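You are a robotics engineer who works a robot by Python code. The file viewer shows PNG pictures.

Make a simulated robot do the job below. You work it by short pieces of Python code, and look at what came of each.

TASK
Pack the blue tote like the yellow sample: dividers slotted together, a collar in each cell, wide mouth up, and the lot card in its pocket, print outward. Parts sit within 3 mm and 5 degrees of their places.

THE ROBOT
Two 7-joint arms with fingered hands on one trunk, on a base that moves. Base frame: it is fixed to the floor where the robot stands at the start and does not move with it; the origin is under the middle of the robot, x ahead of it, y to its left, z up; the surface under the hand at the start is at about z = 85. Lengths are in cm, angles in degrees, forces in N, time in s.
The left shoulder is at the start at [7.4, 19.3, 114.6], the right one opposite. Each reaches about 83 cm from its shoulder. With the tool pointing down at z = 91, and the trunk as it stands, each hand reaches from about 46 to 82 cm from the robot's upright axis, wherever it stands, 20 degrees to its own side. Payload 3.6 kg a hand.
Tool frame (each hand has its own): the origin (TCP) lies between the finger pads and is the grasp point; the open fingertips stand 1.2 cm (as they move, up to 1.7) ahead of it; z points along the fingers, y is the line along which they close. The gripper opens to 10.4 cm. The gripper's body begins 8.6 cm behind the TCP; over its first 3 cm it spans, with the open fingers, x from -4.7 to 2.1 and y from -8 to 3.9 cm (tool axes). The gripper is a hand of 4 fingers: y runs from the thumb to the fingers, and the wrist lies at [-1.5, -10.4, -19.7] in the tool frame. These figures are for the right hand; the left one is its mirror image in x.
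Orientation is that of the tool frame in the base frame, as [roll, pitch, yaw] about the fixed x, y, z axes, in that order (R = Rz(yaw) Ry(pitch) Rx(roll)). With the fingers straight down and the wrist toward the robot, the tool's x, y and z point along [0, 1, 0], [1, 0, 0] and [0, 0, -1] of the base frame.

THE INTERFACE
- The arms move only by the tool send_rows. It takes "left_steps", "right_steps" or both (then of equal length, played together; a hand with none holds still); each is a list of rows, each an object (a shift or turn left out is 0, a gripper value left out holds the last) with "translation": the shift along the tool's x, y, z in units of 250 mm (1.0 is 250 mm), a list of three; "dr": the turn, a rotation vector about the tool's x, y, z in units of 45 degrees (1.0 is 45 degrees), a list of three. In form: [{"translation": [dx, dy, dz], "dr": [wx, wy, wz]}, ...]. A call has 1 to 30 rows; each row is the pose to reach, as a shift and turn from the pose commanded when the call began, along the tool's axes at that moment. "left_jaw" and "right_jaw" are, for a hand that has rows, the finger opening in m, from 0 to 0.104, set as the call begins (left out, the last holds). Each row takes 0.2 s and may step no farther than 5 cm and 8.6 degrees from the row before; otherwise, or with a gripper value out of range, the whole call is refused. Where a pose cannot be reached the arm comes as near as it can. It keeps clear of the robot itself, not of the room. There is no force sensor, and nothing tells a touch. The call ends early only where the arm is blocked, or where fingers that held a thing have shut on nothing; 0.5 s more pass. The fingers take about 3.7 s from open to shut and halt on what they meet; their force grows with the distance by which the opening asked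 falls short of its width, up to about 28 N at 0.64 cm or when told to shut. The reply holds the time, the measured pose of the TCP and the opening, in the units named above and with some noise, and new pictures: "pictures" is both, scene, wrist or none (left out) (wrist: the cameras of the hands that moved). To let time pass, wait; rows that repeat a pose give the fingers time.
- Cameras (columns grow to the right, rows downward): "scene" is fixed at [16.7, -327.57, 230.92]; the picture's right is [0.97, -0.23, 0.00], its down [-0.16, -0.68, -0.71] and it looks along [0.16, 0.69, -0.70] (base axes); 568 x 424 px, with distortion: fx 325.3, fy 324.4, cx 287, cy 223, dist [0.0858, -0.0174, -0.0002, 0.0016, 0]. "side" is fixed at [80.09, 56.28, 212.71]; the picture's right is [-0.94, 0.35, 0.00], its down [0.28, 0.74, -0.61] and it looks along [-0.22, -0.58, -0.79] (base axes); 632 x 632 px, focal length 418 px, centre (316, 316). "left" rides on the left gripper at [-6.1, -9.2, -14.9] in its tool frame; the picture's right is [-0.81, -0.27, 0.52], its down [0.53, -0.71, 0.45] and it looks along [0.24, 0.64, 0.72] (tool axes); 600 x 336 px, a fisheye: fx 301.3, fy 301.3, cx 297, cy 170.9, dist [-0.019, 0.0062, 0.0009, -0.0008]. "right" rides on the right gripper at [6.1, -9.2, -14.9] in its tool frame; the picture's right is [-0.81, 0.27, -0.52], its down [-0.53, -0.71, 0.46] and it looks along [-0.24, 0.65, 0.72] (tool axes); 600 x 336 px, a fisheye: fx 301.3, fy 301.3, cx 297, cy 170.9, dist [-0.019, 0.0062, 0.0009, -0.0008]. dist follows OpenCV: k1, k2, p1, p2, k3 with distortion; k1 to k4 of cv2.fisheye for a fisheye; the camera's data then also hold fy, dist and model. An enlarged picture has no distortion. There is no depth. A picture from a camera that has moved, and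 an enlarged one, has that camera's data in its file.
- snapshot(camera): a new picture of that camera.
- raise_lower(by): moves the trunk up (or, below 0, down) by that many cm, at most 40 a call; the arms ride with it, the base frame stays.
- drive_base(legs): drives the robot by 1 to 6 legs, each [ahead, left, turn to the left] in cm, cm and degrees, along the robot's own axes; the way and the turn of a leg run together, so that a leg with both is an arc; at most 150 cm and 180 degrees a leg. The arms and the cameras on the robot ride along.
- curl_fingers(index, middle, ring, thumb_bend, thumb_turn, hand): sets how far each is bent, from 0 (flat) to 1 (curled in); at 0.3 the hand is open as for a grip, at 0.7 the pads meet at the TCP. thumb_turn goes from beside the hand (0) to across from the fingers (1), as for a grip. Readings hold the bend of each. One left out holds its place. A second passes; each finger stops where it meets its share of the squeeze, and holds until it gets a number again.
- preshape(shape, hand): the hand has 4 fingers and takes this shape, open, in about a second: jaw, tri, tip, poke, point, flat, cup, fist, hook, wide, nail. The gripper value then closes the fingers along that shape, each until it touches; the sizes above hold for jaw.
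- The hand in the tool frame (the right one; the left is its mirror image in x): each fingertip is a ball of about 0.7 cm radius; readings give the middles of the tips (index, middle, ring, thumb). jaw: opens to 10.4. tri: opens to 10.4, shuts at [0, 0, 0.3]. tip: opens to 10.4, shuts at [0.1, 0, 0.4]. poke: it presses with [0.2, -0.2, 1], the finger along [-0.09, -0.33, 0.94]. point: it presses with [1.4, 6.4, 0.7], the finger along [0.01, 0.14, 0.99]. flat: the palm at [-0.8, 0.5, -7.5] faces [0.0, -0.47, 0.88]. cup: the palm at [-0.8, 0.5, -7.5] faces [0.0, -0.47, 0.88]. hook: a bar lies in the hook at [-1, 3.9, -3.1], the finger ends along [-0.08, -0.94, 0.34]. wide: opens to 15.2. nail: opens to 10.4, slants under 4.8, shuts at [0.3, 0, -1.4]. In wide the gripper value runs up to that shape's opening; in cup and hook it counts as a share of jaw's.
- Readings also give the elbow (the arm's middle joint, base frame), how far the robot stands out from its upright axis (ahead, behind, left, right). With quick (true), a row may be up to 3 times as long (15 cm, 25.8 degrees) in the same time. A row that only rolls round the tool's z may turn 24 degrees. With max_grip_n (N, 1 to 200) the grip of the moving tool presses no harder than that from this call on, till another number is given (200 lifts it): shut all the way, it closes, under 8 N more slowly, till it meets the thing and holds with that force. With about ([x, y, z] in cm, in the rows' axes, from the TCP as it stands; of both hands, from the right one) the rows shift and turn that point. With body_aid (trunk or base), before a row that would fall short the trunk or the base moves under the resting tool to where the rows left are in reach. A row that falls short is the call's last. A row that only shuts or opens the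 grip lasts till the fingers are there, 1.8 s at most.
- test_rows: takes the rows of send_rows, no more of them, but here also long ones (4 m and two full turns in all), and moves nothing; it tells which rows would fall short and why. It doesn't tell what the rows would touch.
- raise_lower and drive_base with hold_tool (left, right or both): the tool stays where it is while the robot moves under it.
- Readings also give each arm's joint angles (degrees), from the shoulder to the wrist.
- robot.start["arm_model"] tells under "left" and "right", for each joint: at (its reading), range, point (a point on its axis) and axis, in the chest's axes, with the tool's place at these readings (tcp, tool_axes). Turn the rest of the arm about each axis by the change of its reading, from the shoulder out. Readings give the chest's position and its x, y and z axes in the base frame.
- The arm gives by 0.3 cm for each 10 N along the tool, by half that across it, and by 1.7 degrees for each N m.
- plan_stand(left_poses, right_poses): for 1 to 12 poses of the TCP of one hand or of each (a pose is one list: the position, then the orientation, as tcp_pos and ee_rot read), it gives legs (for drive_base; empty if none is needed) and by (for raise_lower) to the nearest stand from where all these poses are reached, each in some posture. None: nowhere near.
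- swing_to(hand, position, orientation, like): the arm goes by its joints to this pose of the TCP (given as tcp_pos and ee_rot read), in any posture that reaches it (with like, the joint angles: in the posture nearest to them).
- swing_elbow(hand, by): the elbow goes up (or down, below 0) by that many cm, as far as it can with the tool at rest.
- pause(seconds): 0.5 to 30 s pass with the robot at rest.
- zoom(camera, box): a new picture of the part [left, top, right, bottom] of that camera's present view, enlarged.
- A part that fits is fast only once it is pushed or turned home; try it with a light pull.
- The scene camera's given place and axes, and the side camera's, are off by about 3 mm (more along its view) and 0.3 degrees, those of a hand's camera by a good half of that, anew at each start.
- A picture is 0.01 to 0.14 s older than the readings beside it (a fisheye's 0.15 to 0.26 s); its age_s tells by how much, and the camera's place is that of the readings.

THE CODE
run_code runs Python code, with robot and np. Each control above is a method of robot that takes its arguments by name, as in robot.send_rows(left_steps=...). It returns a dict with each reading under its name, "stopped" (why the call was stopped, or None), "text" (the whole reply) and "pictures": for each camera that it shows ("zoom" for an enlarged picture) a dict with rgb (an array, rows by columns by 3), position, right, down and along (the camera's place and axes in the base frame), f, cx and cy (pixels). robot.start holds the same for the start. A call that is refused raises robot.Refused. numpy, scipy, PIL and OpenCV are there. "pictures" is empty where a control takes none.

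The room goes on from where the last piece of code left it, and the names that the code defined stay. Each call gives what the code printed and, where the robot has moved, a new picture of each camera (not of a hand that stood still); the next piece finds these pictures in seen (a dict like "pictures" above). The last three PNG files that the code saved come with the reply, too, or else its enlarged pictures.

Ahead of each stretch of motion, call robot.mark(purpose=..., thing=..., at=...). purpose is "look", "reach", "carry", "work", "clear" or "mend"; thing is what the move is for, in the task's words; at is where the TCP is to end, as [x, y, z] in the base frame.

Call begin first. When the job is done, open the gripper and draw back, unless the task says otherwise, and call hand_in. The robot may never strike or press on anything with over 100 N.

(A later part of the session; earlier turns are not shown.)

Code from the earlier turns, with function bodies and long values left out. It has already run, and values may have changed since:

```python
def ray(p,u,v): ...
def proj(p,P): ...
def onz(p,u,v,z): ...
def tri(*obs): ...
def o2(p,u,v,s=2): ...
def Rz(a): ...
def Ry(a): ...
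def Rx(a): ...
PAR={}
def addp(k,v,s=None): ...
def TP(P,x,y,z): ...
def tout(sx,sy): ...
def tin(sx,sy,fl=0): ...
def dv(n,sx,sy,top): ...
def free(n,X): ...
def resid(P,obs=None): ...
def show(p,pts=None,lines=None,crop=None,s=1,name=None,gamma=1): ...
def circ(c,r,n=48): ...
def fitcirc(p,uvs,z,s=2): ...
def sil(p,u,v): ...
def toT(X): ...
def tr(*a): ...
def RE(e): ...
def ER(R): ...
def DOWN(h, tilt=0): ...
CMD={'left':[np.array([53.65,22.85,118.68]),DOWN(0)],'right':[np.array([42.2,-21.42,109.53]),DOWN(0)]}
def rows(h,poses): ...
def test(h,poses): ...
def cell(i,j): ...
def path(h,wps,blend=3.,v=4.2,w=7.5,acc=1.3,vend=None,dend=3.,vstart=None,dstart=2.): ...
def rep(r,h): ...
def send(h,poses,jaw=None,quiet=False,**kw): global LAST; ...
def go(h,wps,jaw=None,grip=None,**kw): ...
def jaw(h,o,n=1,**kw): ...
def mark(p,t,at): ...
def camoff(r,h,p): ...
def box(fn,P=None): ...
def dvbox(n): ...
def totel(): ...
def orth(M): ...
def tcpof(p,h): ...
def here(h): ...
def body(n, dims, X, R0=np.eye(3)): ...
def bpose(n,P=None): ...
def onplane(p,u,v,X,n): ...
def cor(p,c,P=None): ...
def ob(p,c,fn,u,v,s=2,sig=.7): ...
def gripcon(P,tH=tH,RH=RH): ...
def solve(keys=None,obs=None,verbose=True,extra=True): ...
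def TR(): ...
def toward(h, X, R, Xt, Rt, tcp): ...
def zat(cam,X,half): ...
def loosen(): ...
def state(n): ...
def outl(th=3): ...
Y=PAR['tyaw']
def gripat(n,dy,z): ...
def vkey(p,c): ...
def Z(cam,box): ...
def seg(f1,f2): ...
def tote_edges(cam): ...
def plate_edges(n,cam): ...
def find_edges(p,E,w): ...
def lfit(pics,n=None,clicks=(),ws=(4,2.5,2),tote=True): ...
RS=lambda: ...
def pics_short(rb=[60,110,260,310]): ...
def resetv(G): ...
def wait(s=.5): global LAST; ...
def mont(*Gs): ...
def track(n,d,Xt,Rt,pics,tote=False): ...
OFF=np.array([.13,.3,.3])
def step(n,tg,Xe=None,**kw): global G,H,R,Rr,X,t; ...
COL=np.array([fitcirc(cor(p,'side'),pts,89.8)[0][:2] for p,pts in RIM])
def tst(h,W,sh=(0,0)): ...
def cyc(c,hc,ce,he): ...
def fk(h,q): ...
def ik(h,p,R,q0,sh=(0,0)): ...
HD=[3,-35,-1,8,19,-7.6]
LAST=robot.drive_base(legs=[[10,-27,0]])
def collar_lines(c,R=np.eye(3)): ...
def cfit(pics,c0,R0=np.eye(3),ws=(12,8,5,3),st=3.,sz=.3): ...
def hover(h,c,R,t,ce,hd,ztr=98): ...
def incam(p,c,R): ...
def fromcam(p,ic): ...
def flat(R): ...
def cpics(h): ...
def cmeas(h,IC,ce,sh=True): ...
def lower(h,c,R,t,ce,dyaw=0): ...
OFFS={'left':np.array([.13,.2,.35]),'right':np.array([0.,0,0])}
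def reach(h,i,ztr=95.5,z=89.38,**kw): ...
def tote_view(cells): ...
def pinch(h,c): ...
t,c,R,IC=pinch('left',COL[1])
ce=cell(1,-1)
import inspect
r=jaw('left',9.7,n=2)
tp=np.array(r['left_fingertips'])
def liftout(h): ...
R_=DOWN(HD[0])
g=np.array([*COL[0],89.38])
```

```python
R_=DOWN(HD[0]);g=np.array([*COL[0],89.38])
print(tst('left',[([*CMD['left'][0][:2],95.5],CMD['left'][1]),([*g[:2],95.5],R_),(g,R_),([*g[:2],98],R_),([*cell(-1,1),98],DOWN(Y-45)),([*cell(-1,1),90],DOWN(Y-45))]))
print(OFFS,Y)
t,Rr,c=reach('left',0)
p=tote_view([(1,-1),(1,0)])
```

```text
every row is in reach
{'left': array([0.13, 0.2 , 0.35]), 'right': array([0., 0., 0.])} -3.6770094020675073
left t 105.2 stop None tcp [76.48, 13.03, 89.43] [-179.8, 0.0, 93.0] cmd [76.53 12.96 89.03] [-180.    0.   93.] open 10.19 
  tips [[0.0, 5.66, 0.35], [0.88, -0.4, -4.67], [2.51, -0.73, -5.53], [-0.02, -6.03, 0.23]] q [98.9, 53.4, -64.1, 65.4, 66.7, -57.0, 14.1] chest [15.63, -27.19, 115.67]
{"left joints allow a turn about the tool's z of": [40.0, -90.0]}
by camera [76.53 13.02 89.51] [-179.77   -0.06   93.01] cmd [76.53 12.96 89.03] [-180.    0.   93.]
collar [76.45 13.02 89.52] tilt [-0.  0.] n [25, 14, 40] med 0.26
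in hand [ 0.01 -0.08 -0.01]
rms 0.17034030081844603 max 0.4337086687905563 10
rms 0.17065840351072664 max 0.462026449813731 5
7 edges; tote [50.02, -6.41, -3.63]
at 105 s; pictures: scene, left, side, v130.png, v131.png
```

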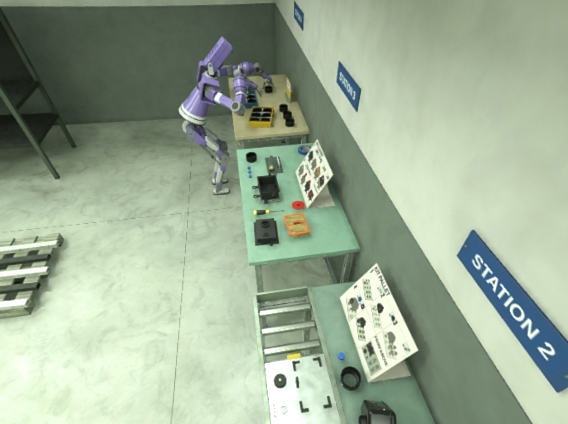

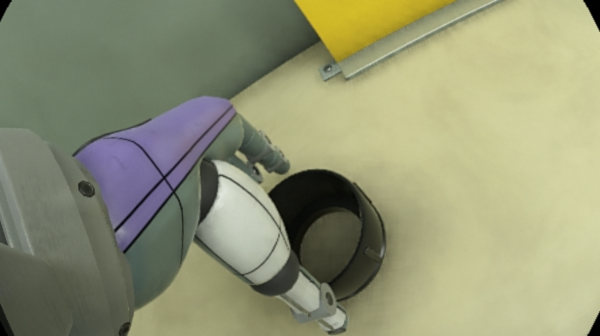

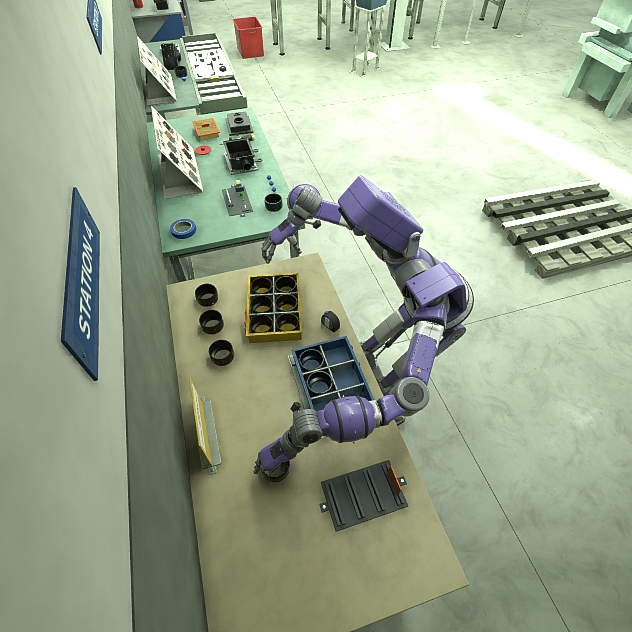

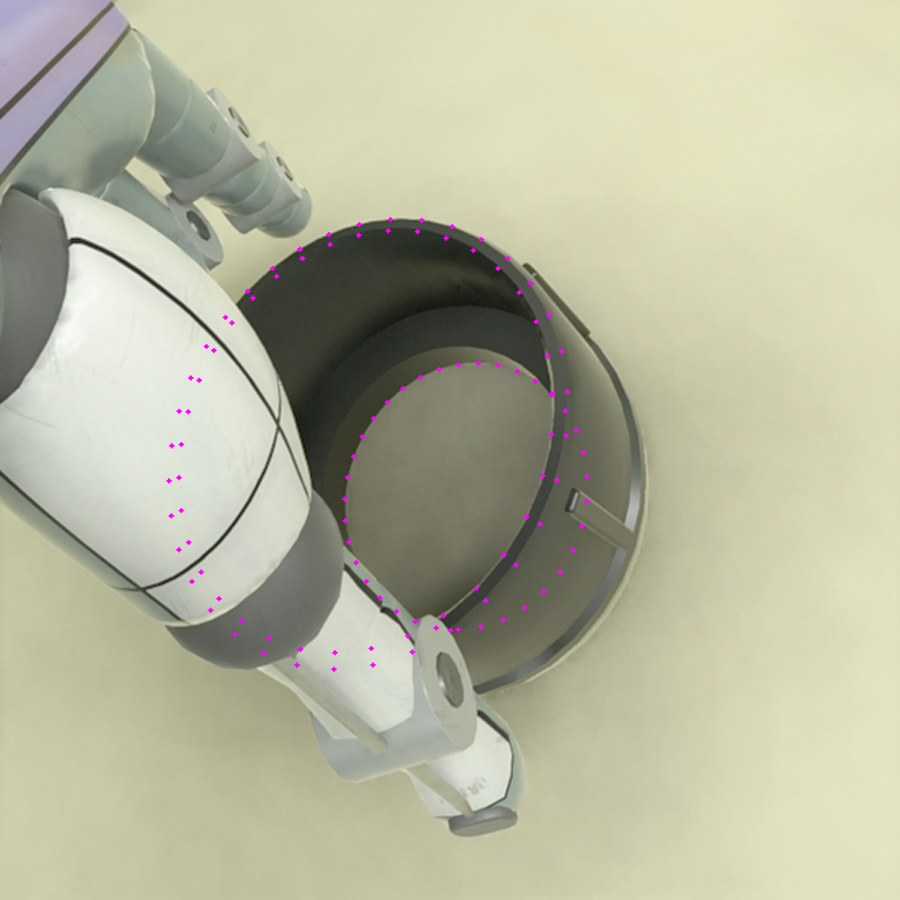

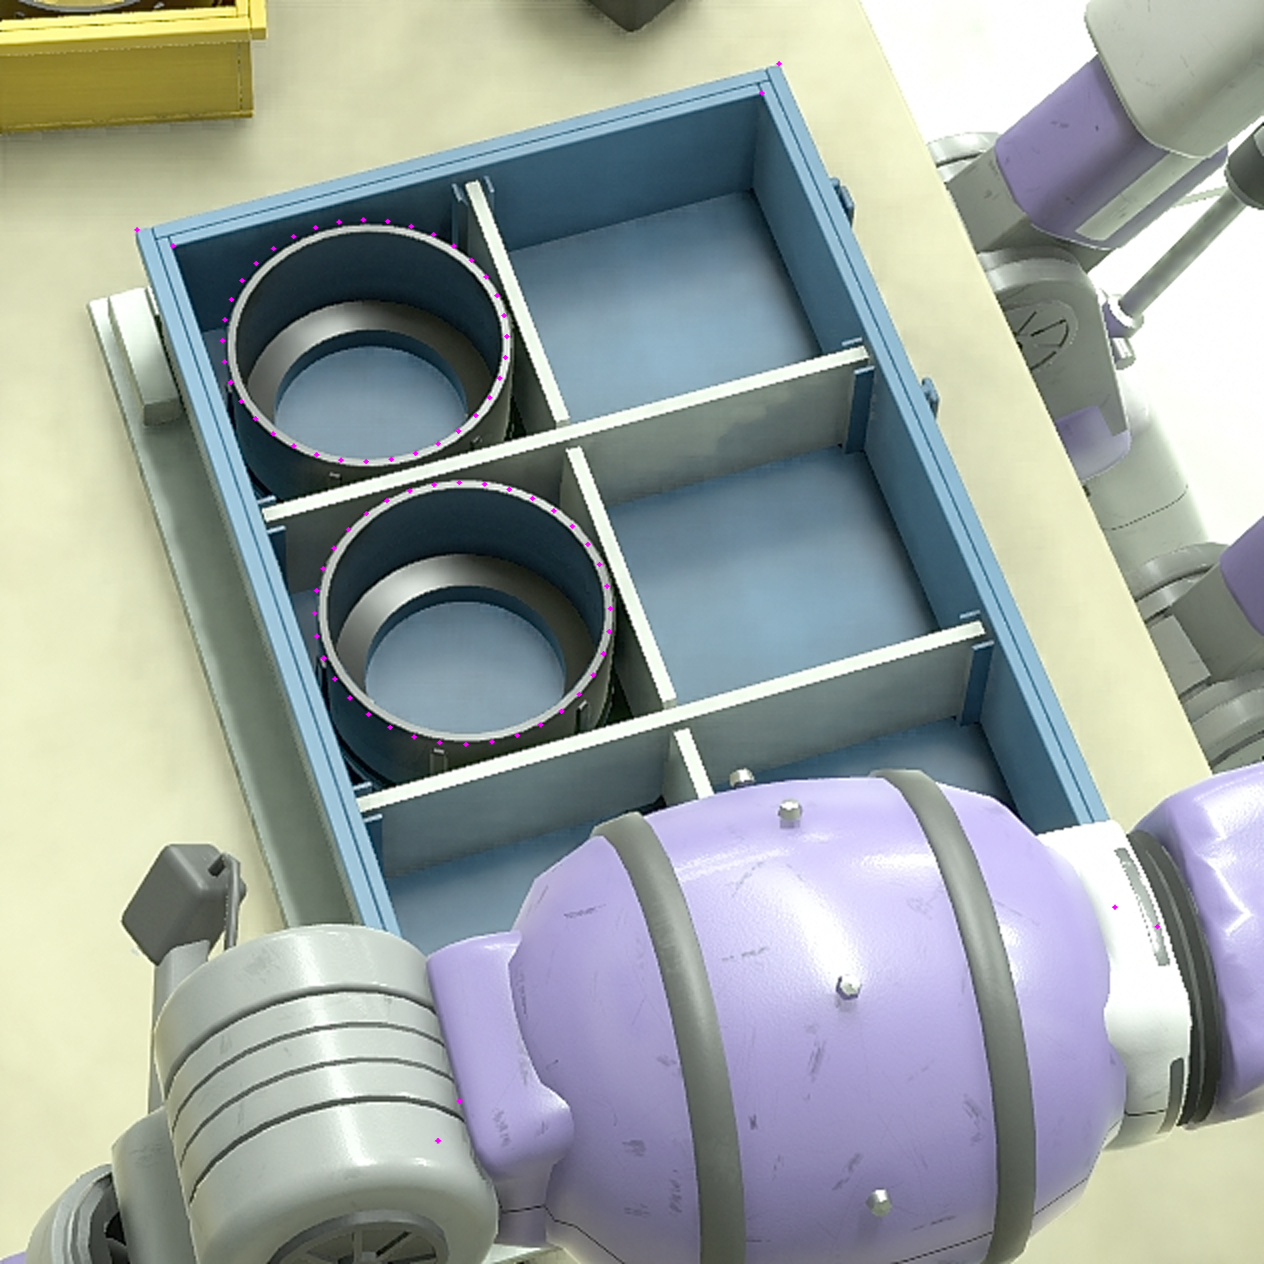

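```python
t,c,R,IC=pinch('left',COL[0])
ce=cell(-1,1)
mark('carry','collar',[*ce,90.2])
hover('left',c,R,t,ce,Y-45)
t,Rr,c,R,G=cmeas('left',IC,ce)
```

```text
left t 106.5 stop None tcp [76.45, 13.03, 89.48] [-179.8, 0.0, 93.0] cmd [76.53 12.96 89.03] [-180.    0.   93.] open 9.03 
  tips [[0.0, 4.79, 0.52], [0.93, -0.28, -5.19], [2.53, -0.67, -5.95], [0.0, -4.81, 0.24]] q [99.0, 53.4, -64.1, 65.5, 66.7, -57.1, 14.1] chest [15.61, -27.2, 115.68]
{"left joints allow a turn about the tool's z of": [40.0, -90.0]}
by camera [76.51 13.02 89.56] [-179.78   -0.06   93.02] cmd [76.53 12.96 89.03] [-180.    0.   93.]
collar [76.46 13.13 89.75] tilt [-0.1  -0.06] n [23, 13, 40] med 0.26
in hand [ 0.11 -0.04 -0.19]
sep 9.6
left t 110.7 stop None tcp [45.95, 3.46, 95.98] [-179.7, 0.2, 41.5] cmd [45.87  3.18 95.69] [-179.94   -0.1    41.32] open 9.01 
  tips [[0.0, 4.79, 0.52], [0.97, -0.22, -5.94], [2.5, -0.35, -6.54], [0.0, -4.81, 0.24]] q [95.7, 103.3, -67.9, 130.4, 108.9, -51.9, -26.4] chest [15.64, -27.13, 116.02]
{"left joints allow a turn about the tool's z of": [180.0, -30.0]}
by camera [46.1   3.41 96.02] [-179.74    0.28   41.48] cmd [45.87  3.18 95.69] [-179.94   -0.1    41.32]
by readings [0.24 0.19 5.22]
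rms 0.5640279408388422 max 5.11126208389918 11
rms 0.5155262390969417 max 3.6674446371322307 8
rms 0.1928759862505103 max 0.922622769061993 11
22 edges; tote [50.03, -6.4, -3.67]
to cell: top [0.22 0.12 5.34] bottom [0.2  0.09 0.62]
at 111 s; pictures: scene, left, side, v132.png, v133.png
```

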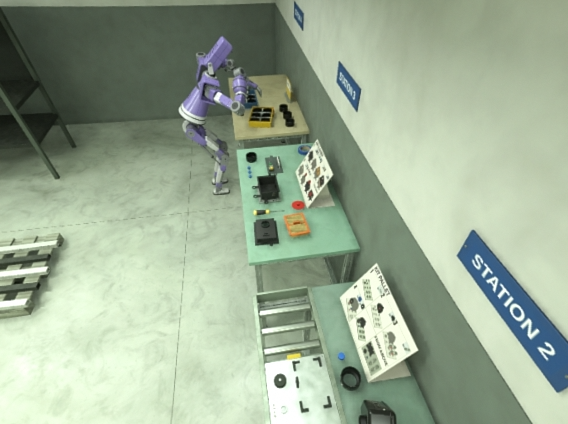

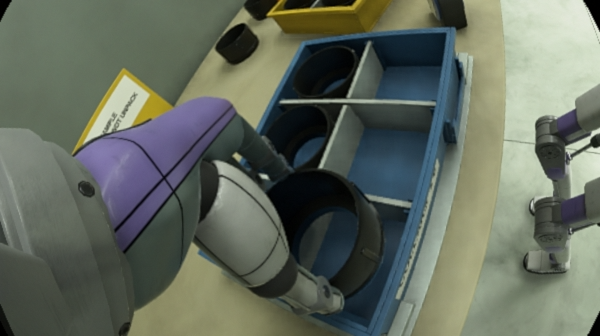

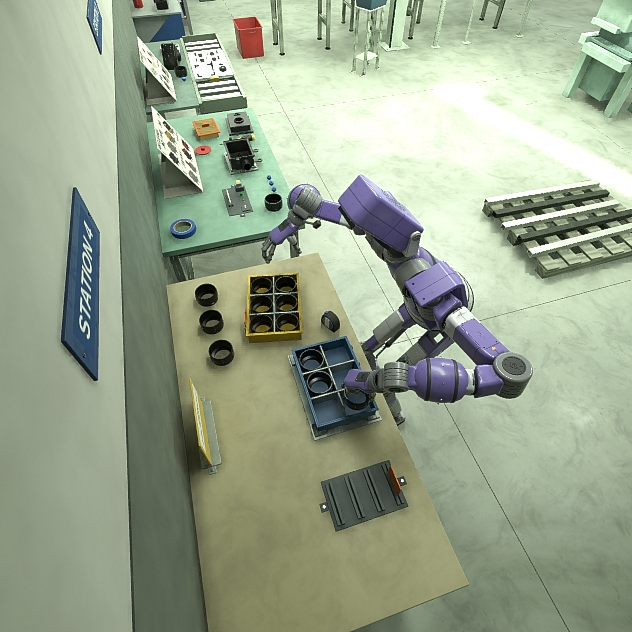

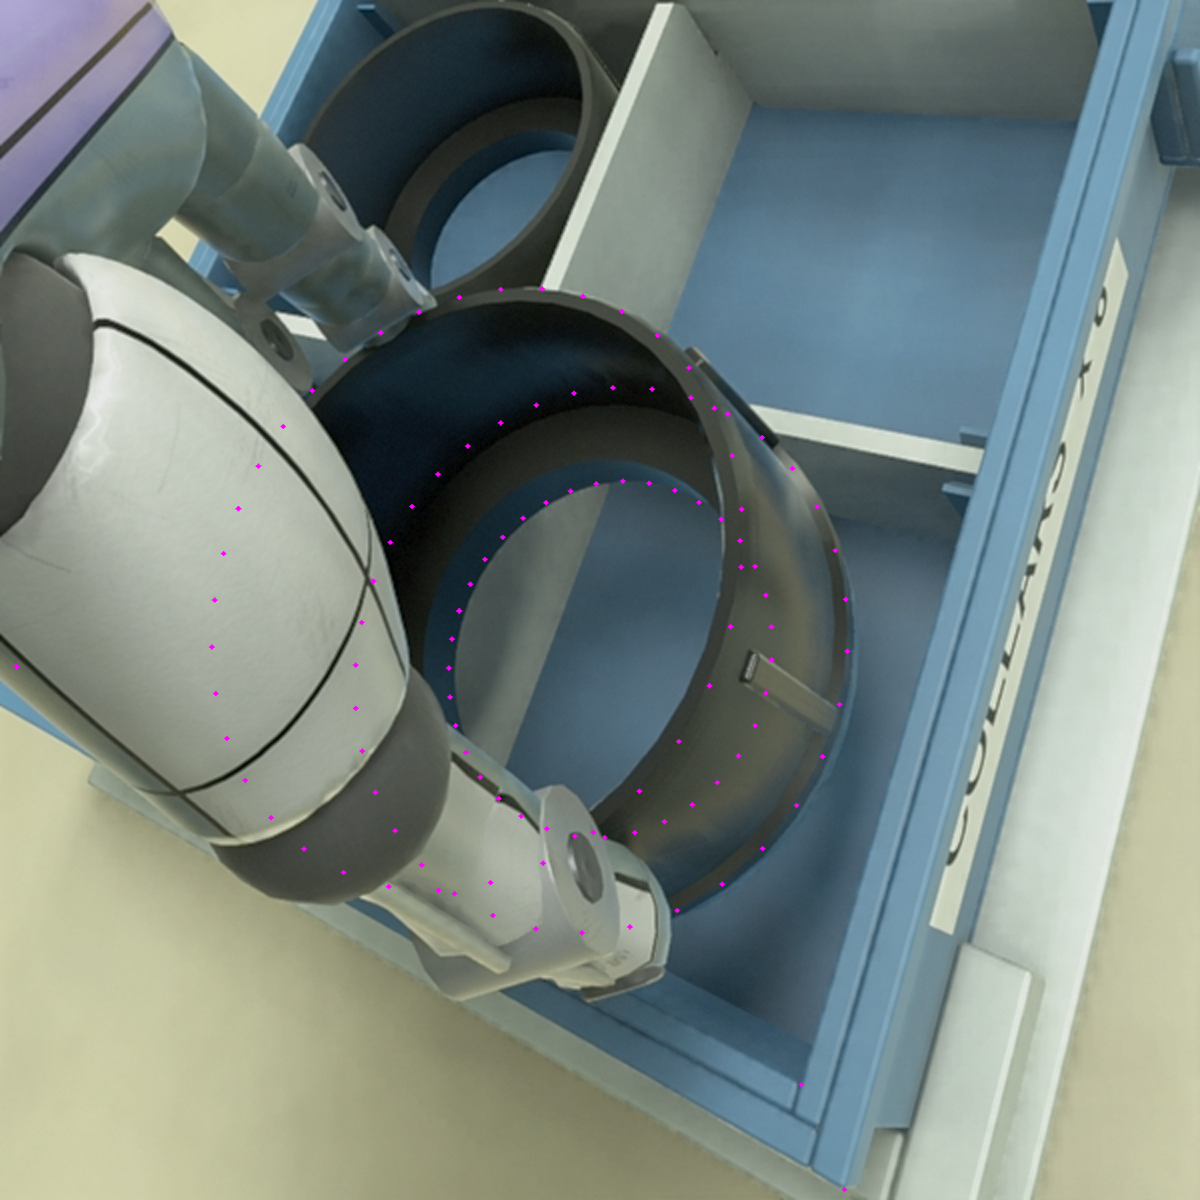

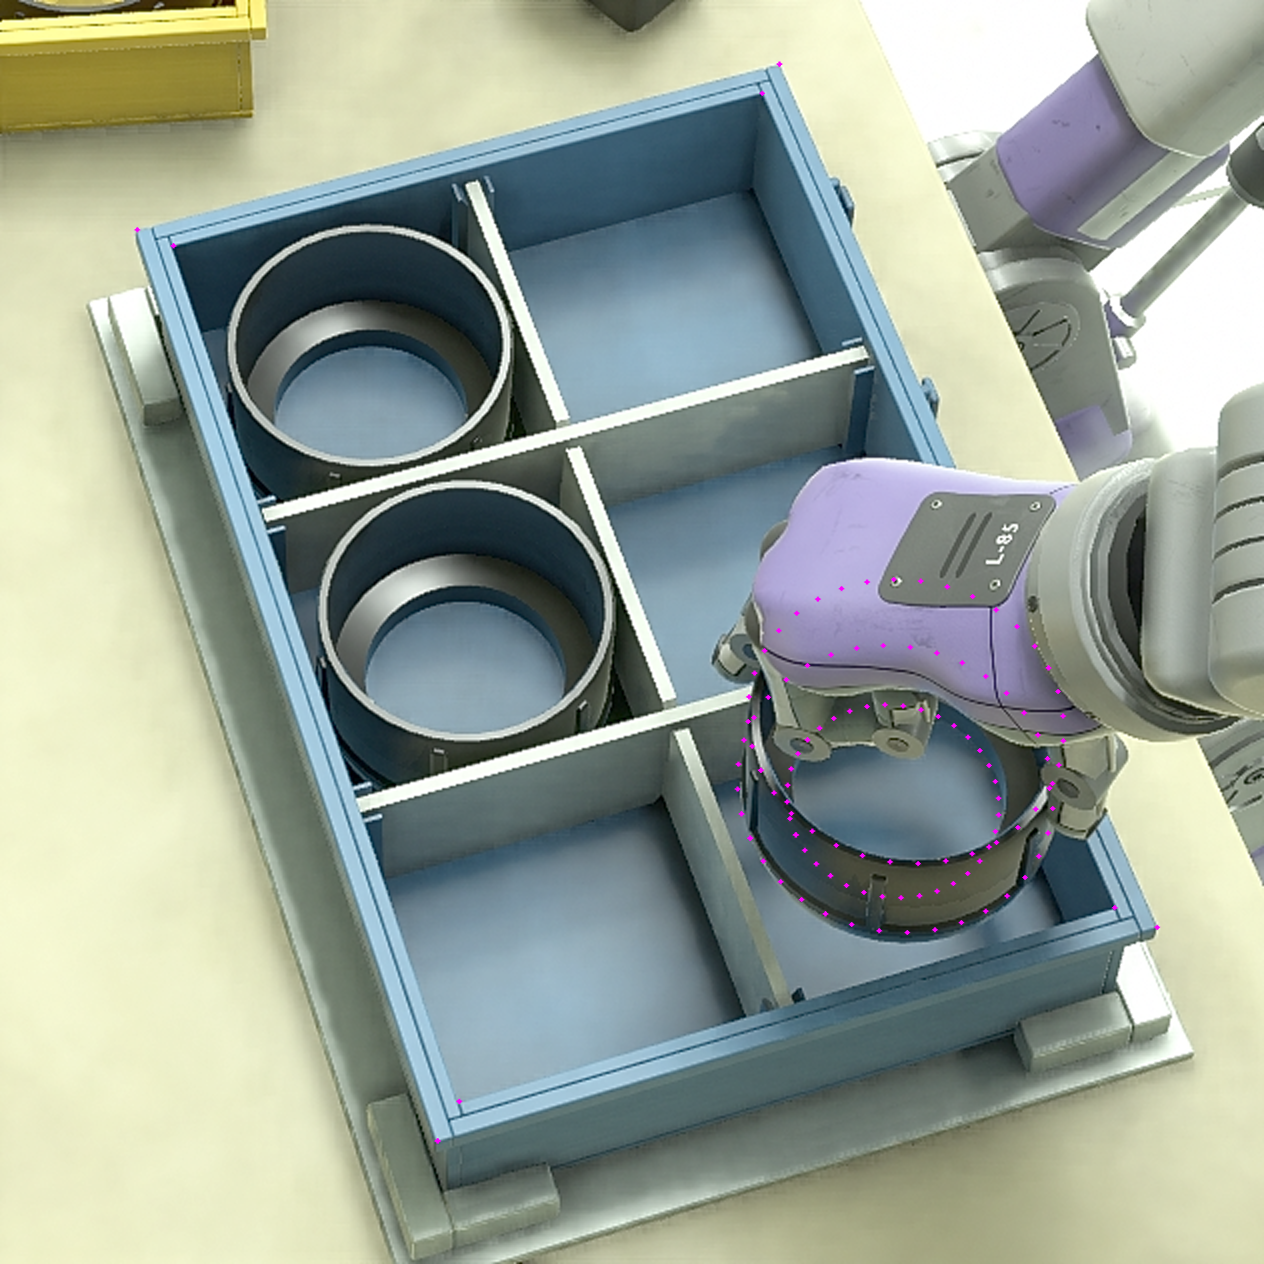

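```python
c_=c-TR()@np.array([0.10,0.06,0])
lower('left',c_,R,t,ce)
t,Rr,c,R,G=cmeas('left',IC,ce)
```

```text
left t 112.9 stop None tcp [45.88, 3.4, 90.33] [-179.7, -0.4, 41.4] cmd [45.75  3.13 89.97] [-179.91   -0.59   41.32] open 9.01 
  tips [[0.0, 4.79, 0.52], [0.97, -0.22, -5.94], [2.5, -0.35, -6.54], [0.0, -4.81, 0.24]] q [89.7, 102.4, -74.7, 130.6, 102.1, -41.3, -28.1] chest [15.64, -27.14, 116.02]
{"left joints allow a turn about the tool's z of": [180.0, -30.0]}
by camera [45.96  3.34 90.42] [-179.71   -0.44   41.5 ] cmd [45.75  3.13 89.97] [-179.91   -0.59   41.32]
by readings [ 0.1   0.11 -0.38]
rms 0.7053230565168794 max 8.396957539911176 10
rms 0.2917084405051334 max 4.8508842605219264 14
rms 0.1609710597974086 max 0.9412651194083805 9
16 edges; tote [50.03, -6.4, -3.69]
to cell: top [-0.02  0.07 -0.34] bottom [-0.01  0.09 -5.06]
at 113 s; pictures: scene, left, side, v134.png, v135.png
```

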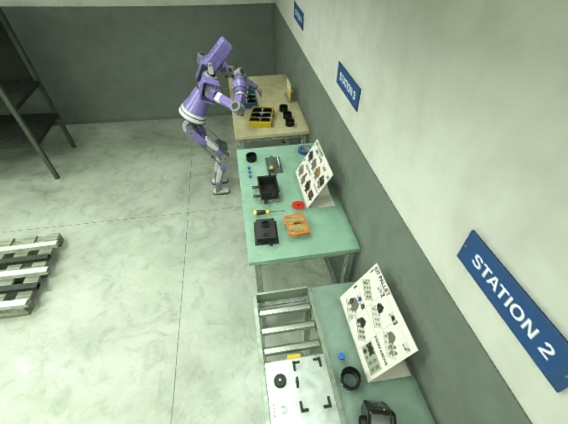

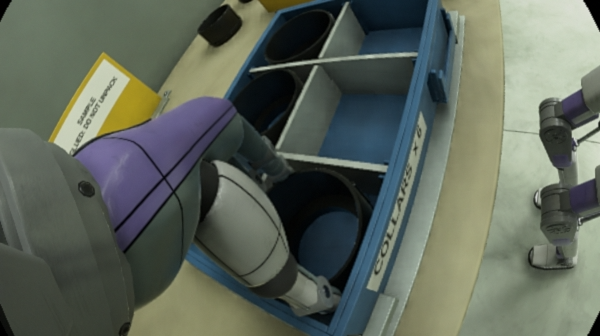

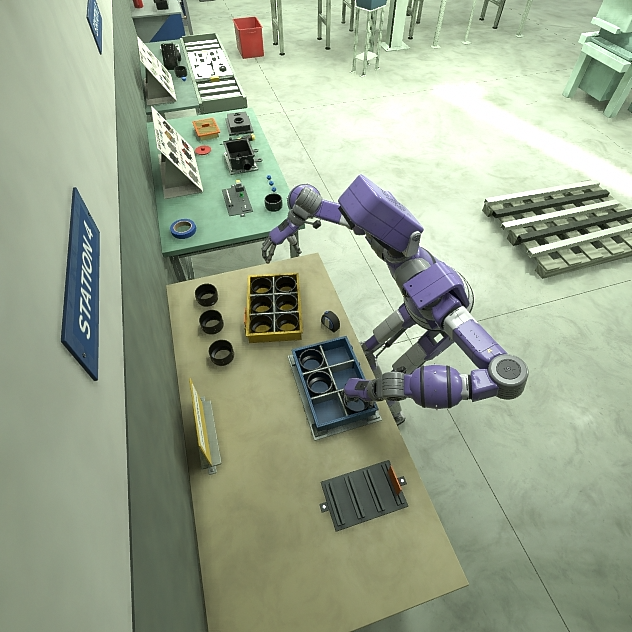

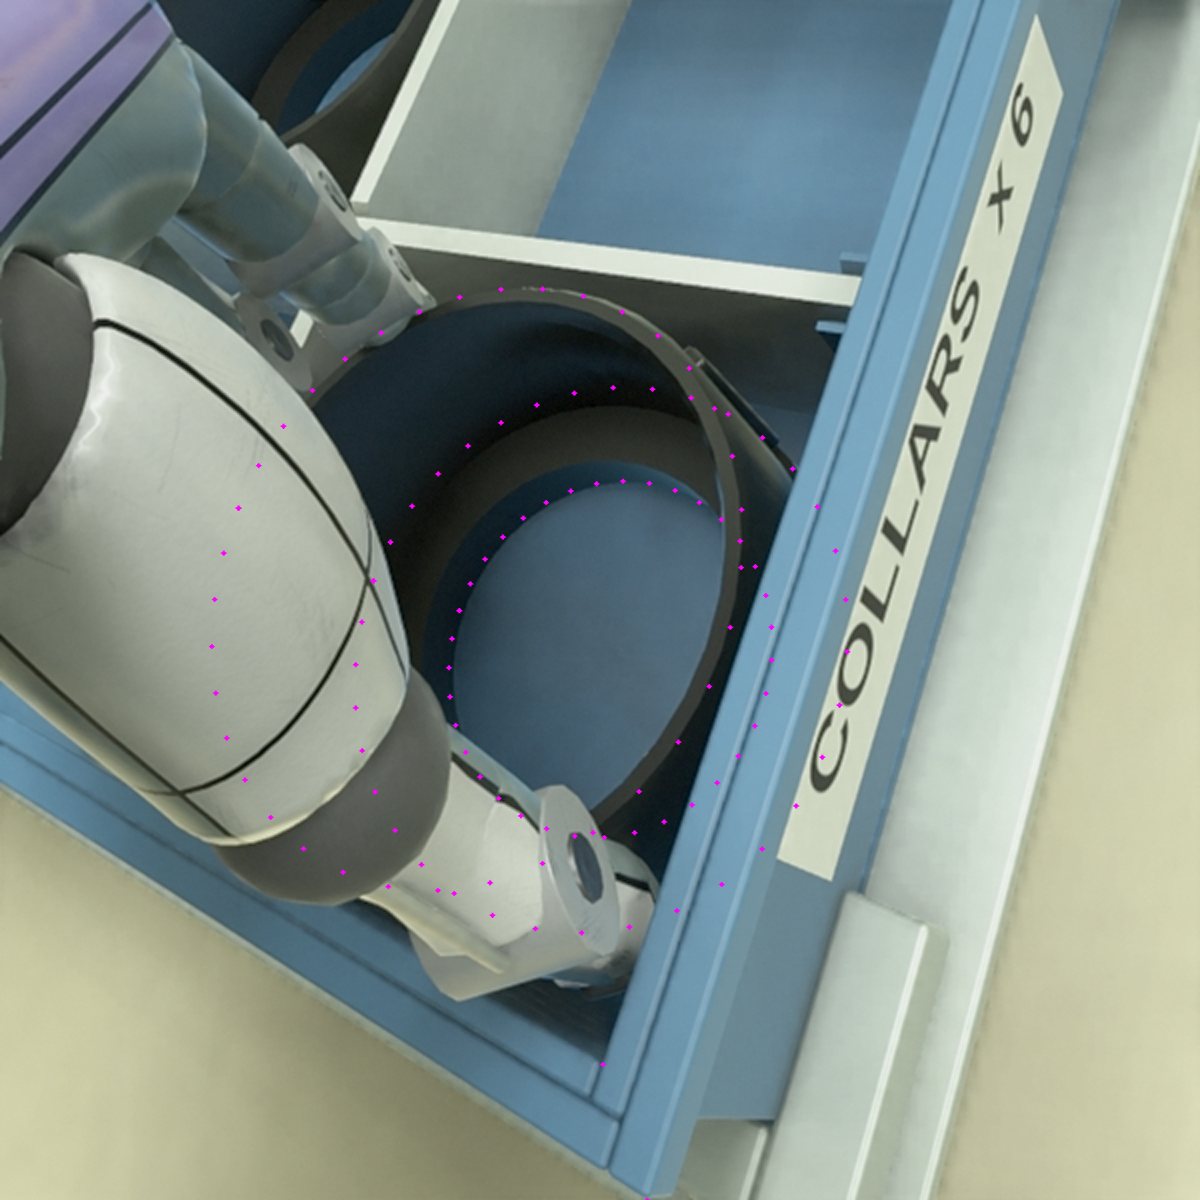

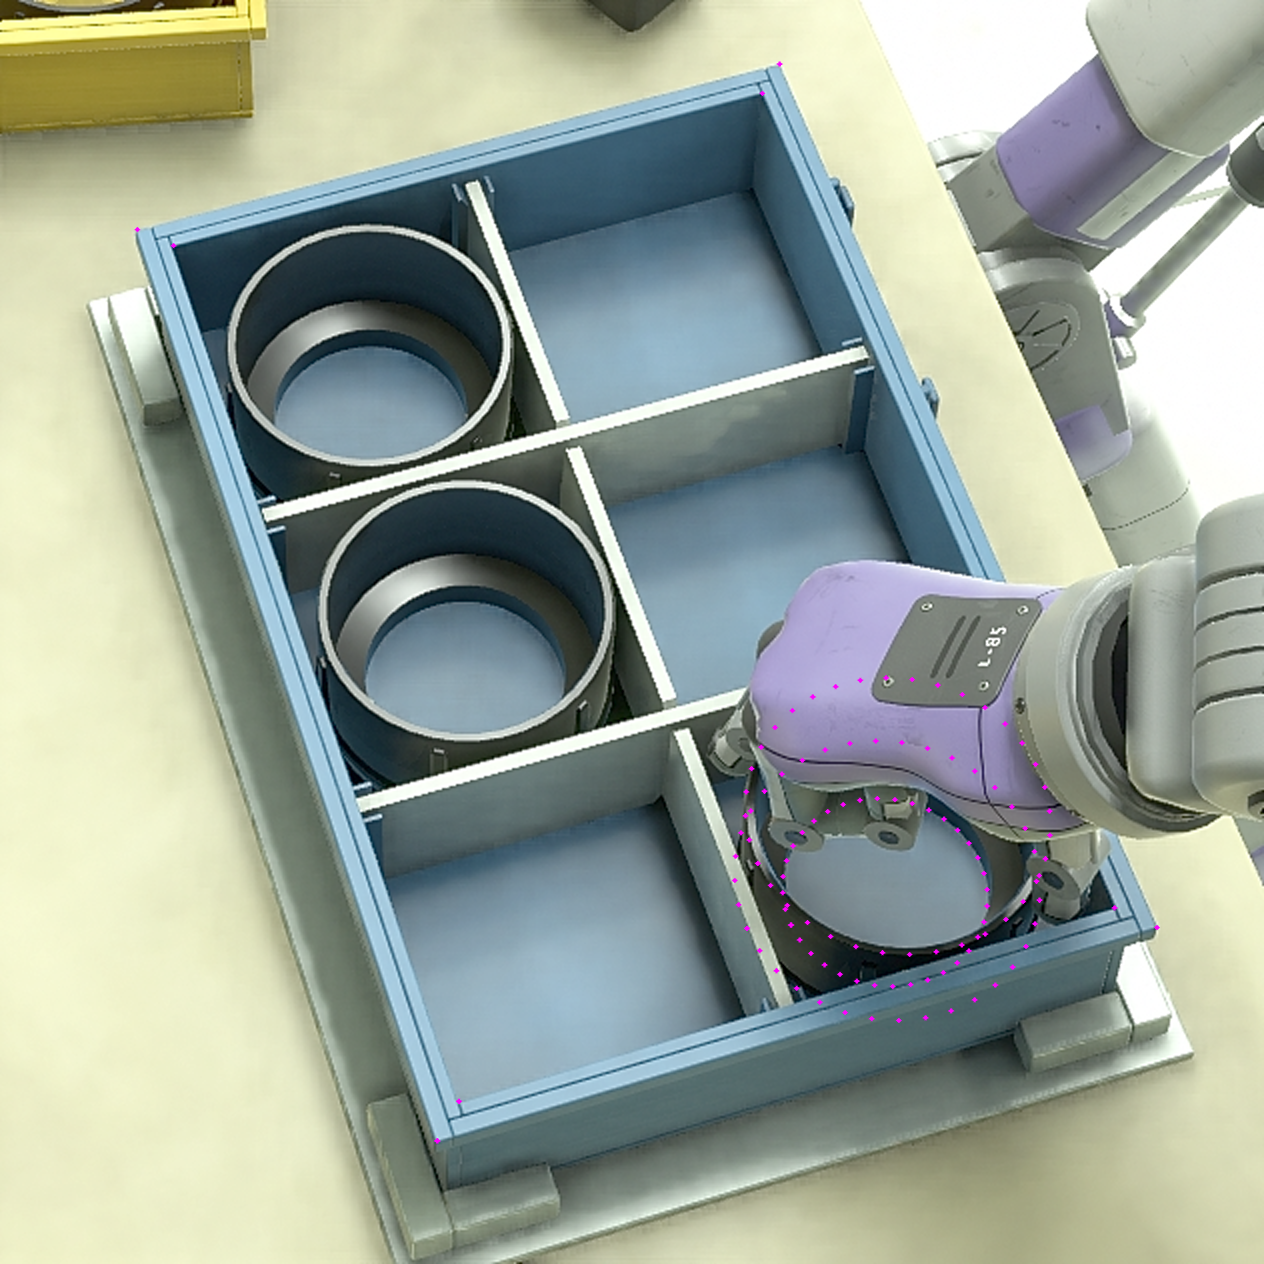

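```python
def release(h):
    mark('clear','collar',CMD[h][0]+[0,0,5])
    tp=np.array(LAST[h+'_fingertips']);s0=tp[0,1]-tp[3,1]
    k=[k for k in LAST if k.startswith(h) and 'open' in k][0]
    r=jaw(h,min(LAST[k]+.32,10.4),n=2)
    tp=np.array(r[h+'_fingertips']);s1=tp[0,1]-tp[3,1];print('sep',s0,s1)
    assert s1>s0+.25
    liftout(h)
print([k for k in LAST if k.startswith('left')])
release('left')
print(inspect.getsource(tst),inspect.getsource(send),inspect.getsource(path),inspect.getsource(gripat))
```

```text
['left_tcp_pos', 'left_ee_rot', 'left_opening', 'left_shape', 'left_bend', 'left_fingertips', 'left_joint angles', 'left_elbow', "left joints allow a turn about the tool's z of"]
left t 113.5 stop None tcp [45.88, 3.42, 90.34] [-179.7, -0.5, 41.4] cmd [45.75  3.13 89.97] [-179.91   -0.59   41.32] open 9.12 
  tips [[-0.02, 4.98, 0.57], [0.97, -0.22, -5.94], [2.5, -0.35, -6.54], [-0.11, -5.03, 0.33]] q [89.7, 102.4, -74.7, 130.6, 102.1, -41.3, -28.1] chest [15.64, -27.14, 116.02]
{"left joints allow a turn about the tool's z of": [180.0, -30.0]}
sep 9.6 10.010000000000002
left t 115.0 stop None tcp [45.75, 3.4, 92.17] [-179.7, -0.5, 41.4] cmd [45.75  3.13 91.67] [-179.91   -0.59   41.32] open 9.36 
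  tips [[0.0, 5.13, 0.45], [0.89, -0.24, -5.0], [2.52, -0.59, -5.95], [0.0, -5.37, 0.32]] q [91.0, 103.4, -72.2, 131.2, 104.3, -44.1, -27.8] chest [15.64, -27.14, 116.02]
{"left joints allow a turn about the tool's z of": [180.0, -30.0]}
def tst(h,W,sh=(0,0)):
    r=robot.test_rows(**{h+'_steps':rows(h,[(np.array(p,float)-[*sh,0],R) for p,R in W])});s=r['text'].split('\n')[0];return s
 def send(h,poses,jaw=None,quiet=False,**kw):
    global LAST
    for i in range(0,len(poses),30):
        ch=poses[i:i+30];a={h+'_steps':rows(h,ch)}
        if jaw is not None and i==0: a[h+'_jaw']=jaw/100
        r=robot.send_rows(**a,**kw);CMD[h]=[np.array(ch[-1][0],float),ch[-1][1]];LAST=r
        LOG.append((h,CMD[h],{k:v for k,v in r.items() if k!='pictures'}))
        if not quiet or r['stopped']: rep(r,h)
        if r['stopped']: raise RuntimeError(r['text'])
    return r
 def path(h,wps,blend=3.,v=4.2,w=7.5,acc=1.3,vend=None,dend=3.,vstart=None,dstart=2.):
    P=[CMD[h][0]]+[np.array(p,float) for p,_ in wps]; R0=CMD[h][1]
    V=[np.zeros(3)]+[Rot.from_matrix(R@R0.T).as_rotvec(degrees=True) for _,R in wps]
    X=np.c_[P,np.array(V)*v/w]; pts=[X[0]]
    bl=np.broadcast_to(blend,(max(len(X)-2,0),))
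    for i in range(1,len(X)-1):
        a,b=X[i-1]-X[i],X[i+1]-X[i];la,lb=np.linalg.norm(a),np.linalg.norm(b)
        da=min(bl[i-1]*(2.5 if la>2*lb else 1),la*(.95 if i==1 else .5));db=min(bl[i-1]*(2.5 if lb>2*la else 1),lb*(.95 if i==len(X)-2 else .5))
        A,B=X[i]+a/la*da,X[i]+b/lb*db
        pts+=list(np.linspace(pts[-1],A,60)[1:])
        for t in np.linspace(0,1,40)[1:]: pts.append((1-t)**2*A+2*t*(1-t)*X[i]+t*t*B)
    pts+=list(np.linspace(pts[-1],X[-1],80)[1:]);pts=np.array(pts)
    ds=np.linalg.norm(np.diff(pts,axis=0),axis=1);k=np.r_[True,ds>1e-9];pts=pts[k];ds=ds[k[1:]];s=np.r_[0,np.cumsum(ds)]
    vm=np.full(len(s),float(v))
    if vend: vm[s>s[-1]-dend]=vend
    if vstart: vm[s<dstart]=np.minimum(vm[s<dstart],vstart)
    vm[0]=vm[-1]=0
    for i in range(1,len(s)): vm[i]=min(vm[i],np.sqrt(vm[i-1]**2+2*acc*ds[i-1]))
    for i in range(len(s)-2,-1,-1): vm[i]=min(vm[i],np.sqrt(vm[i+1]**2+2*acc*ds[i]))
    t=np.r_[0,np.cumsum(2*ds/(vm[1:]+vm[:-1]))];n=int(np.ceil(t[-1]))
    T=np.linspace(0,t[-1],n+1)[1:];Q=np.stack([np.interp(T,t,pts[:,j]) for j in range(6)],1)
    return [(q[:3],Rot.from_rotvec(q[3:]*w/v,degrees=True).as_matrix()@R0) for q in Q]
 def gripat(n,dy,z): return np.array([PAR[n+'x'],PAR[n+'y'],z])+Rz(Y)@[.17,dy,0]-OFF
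at 115 s; pictures: scene, left, side
```

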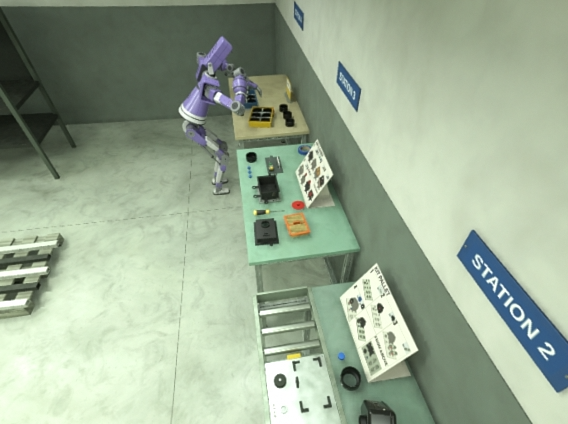

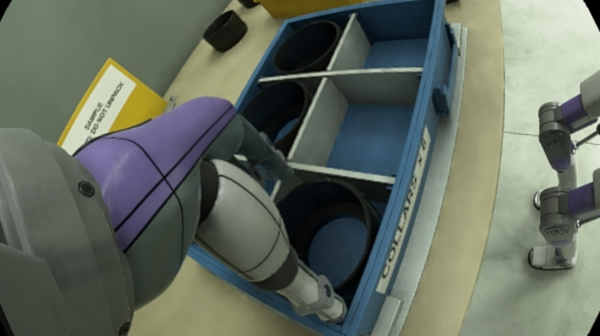

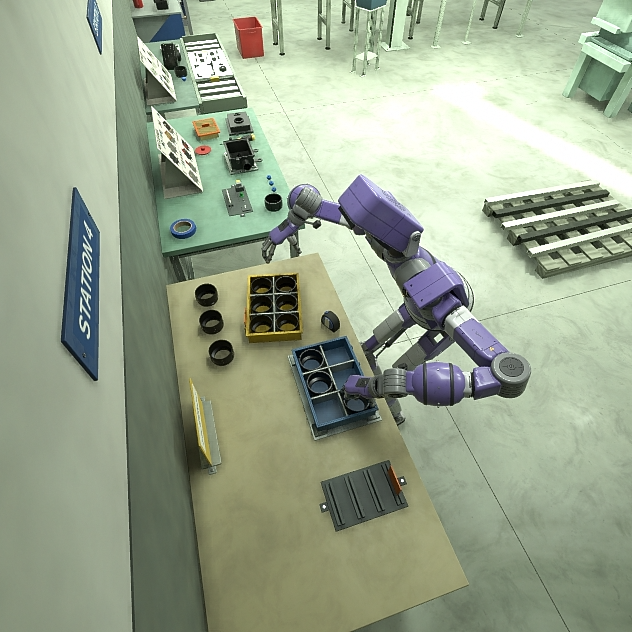

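```python
Rc=DOWN(Y-7);cp=np.array([45.79,29.89,91.]);pk=np.array([39.3,-12.7,92.])
p0,R0=CMD['left']
for sh in [(0,0),(-10,0),(-12,0),(-15,0),(-10,10),(-12,15),(-10,27)]:
    s_=np.array([*sh,0])
    a=tst('left',[(p0+[0,0,5],R0),(cp+[0,0,8]-s_,Rc),(cp-s_,Rc)])
    b=tst('left',[(p0+[0,0,5],R0),(cp+[0,0,8]-s_,Rc),(pk+[0,0,8]-s_,Rc),(pk-s_,Rc)])
    print(sh,a[:90],'|',b[:140])
p0,R0=CMD['right'];print(p0,ER(R0))
for i,cc in zip((3,4,5),((1,1),(-1,0),(-1,-1))):
    g=np.array([*COL[i],89.4]);R_=DOWN(HD[i])
    print(i,cc,tst('right',[(g+[0,0,7],R_),(g,R_),(g+[0,0,9],R_),([*cell(*cc),98],DOWN(Y+45)),([*cell(*cc),90],DOWN(Y+45))])[:300])
```

```text
(0, 0) every row is in reach | left hand would fall short: row 3, 4 (row 3: joint 4 at its end (1 is at the shoulder); short by 19.8 cm and 0.0 degrees; the last pose is i
(-10, 0) every row is in reach | left hand would fall short: row 3, 4 (row 3: joint 4 at its end (1 is at the shoulder); short by 4.7 cm and 0.0 degrees; the last pose is in
(-12, 0) every row is in reach | every row is in reach
(-15, 0) every row is in reach | every row is in reach
(-10, 10) every row is in reach | every row is in reach
(-12, 15) every row is in reach | every row is in reach
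(-10, 27) every row is in reach | every row is in reach
[ 52.15 -48.5  109.53] [180.   0.  90.]
3 (1, 1) every row is in reach
4 (-1, 0) right hand would fall short: row 1, 2, 3 (row 1: joint 7 at its end (1 is at the shoulder); short by 0.8 cm and 1.0 degrees; another posture of the arm reaches the last pose; with body_aid the robot looks for a place from which the rows are in reach)
5 (-1, -1) every row is in reach
at 115 s; pictures: scene, side
```

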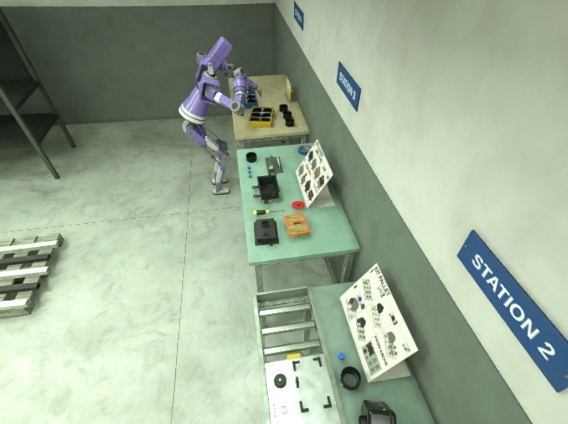

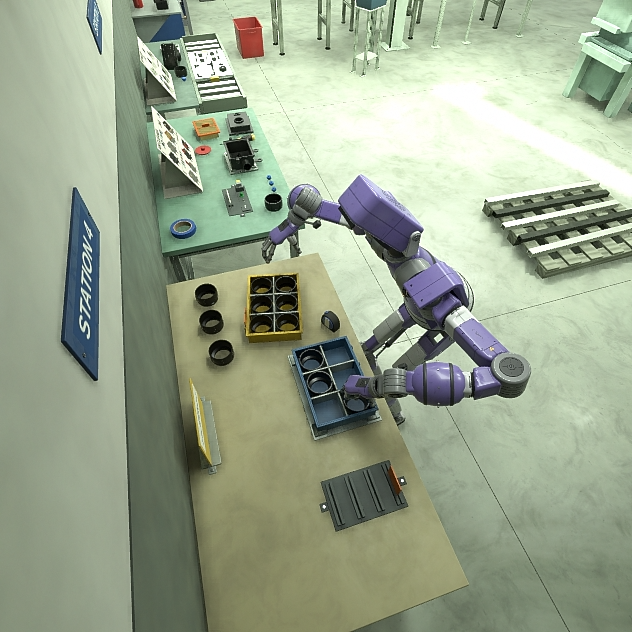

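```python
p0,R0=CMD['left']
gC=gripat('C',-0.5,91.3);print(gC,OFF)
mark('reach','lot card',[*gC[:2],97])
go('left',[([*p0[:2],97],R0),([*gC[:2],97],DOWN(Y-7))],blend=2.5)
p=tote_view([(1,-1),(1,0),(-1,1)])
p=Z('side',[175,265,285,375]);
L=[]
for i in (3,4,5):
    c,R=cfit([p],[*COL[i],89.8],st=.01,sz=.01,ws=(6,4,3));L+=collar_lines(c,R)[:1]
show(cor(p,'side'),pts=np.concatenate(L),s=2,gamma=.6)
```

```text
[45.8  29.08 91.  ] [0.13 0.3  0.3 ]
left t 118.0 stop None tcp [45.57, 29.23, 97.46] [-180.0, -0.1, 79.2] cmd [45.8  29.08 97.  ] [180.     0.    79.32] open 9.26 
  tips [[-0.05, 5.34, 0.4], [0.9, -0.46, -4.69], [2.47, -0.73, -5.64], [-0.02, -5.54, 0.26]] q [94.5, 113.4, -71.7, 96.1, 119.5, -52.0, -35.1] chest [15.67, -27.07, 115.77]
{"left joints allow a turn about the tool's z of": [80.0, -120.0]}
rms 0.15976505528267748 max 0.38354946488782193 9
rms 0.15582509784550103 max 0.33771206664524983 4
8 edges; tote [50.02, -6.4, -3.66]
collar [ 82.32 -31.81  89.8 ] tilt [ 0. -0.] n [46, 18, 34] med 0.25
collar [ 82.71 -46.66  89.8 ] tilt [ 0. -0.] n [46, 19, 32] med 0.24
collar [ 81.65 -60.67  89.8 ] tilt [ 0. -0.] n [46, 18, 29] med 0.24
at 118 s; pictures: scene, left, side, v136.png, v137.png
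```

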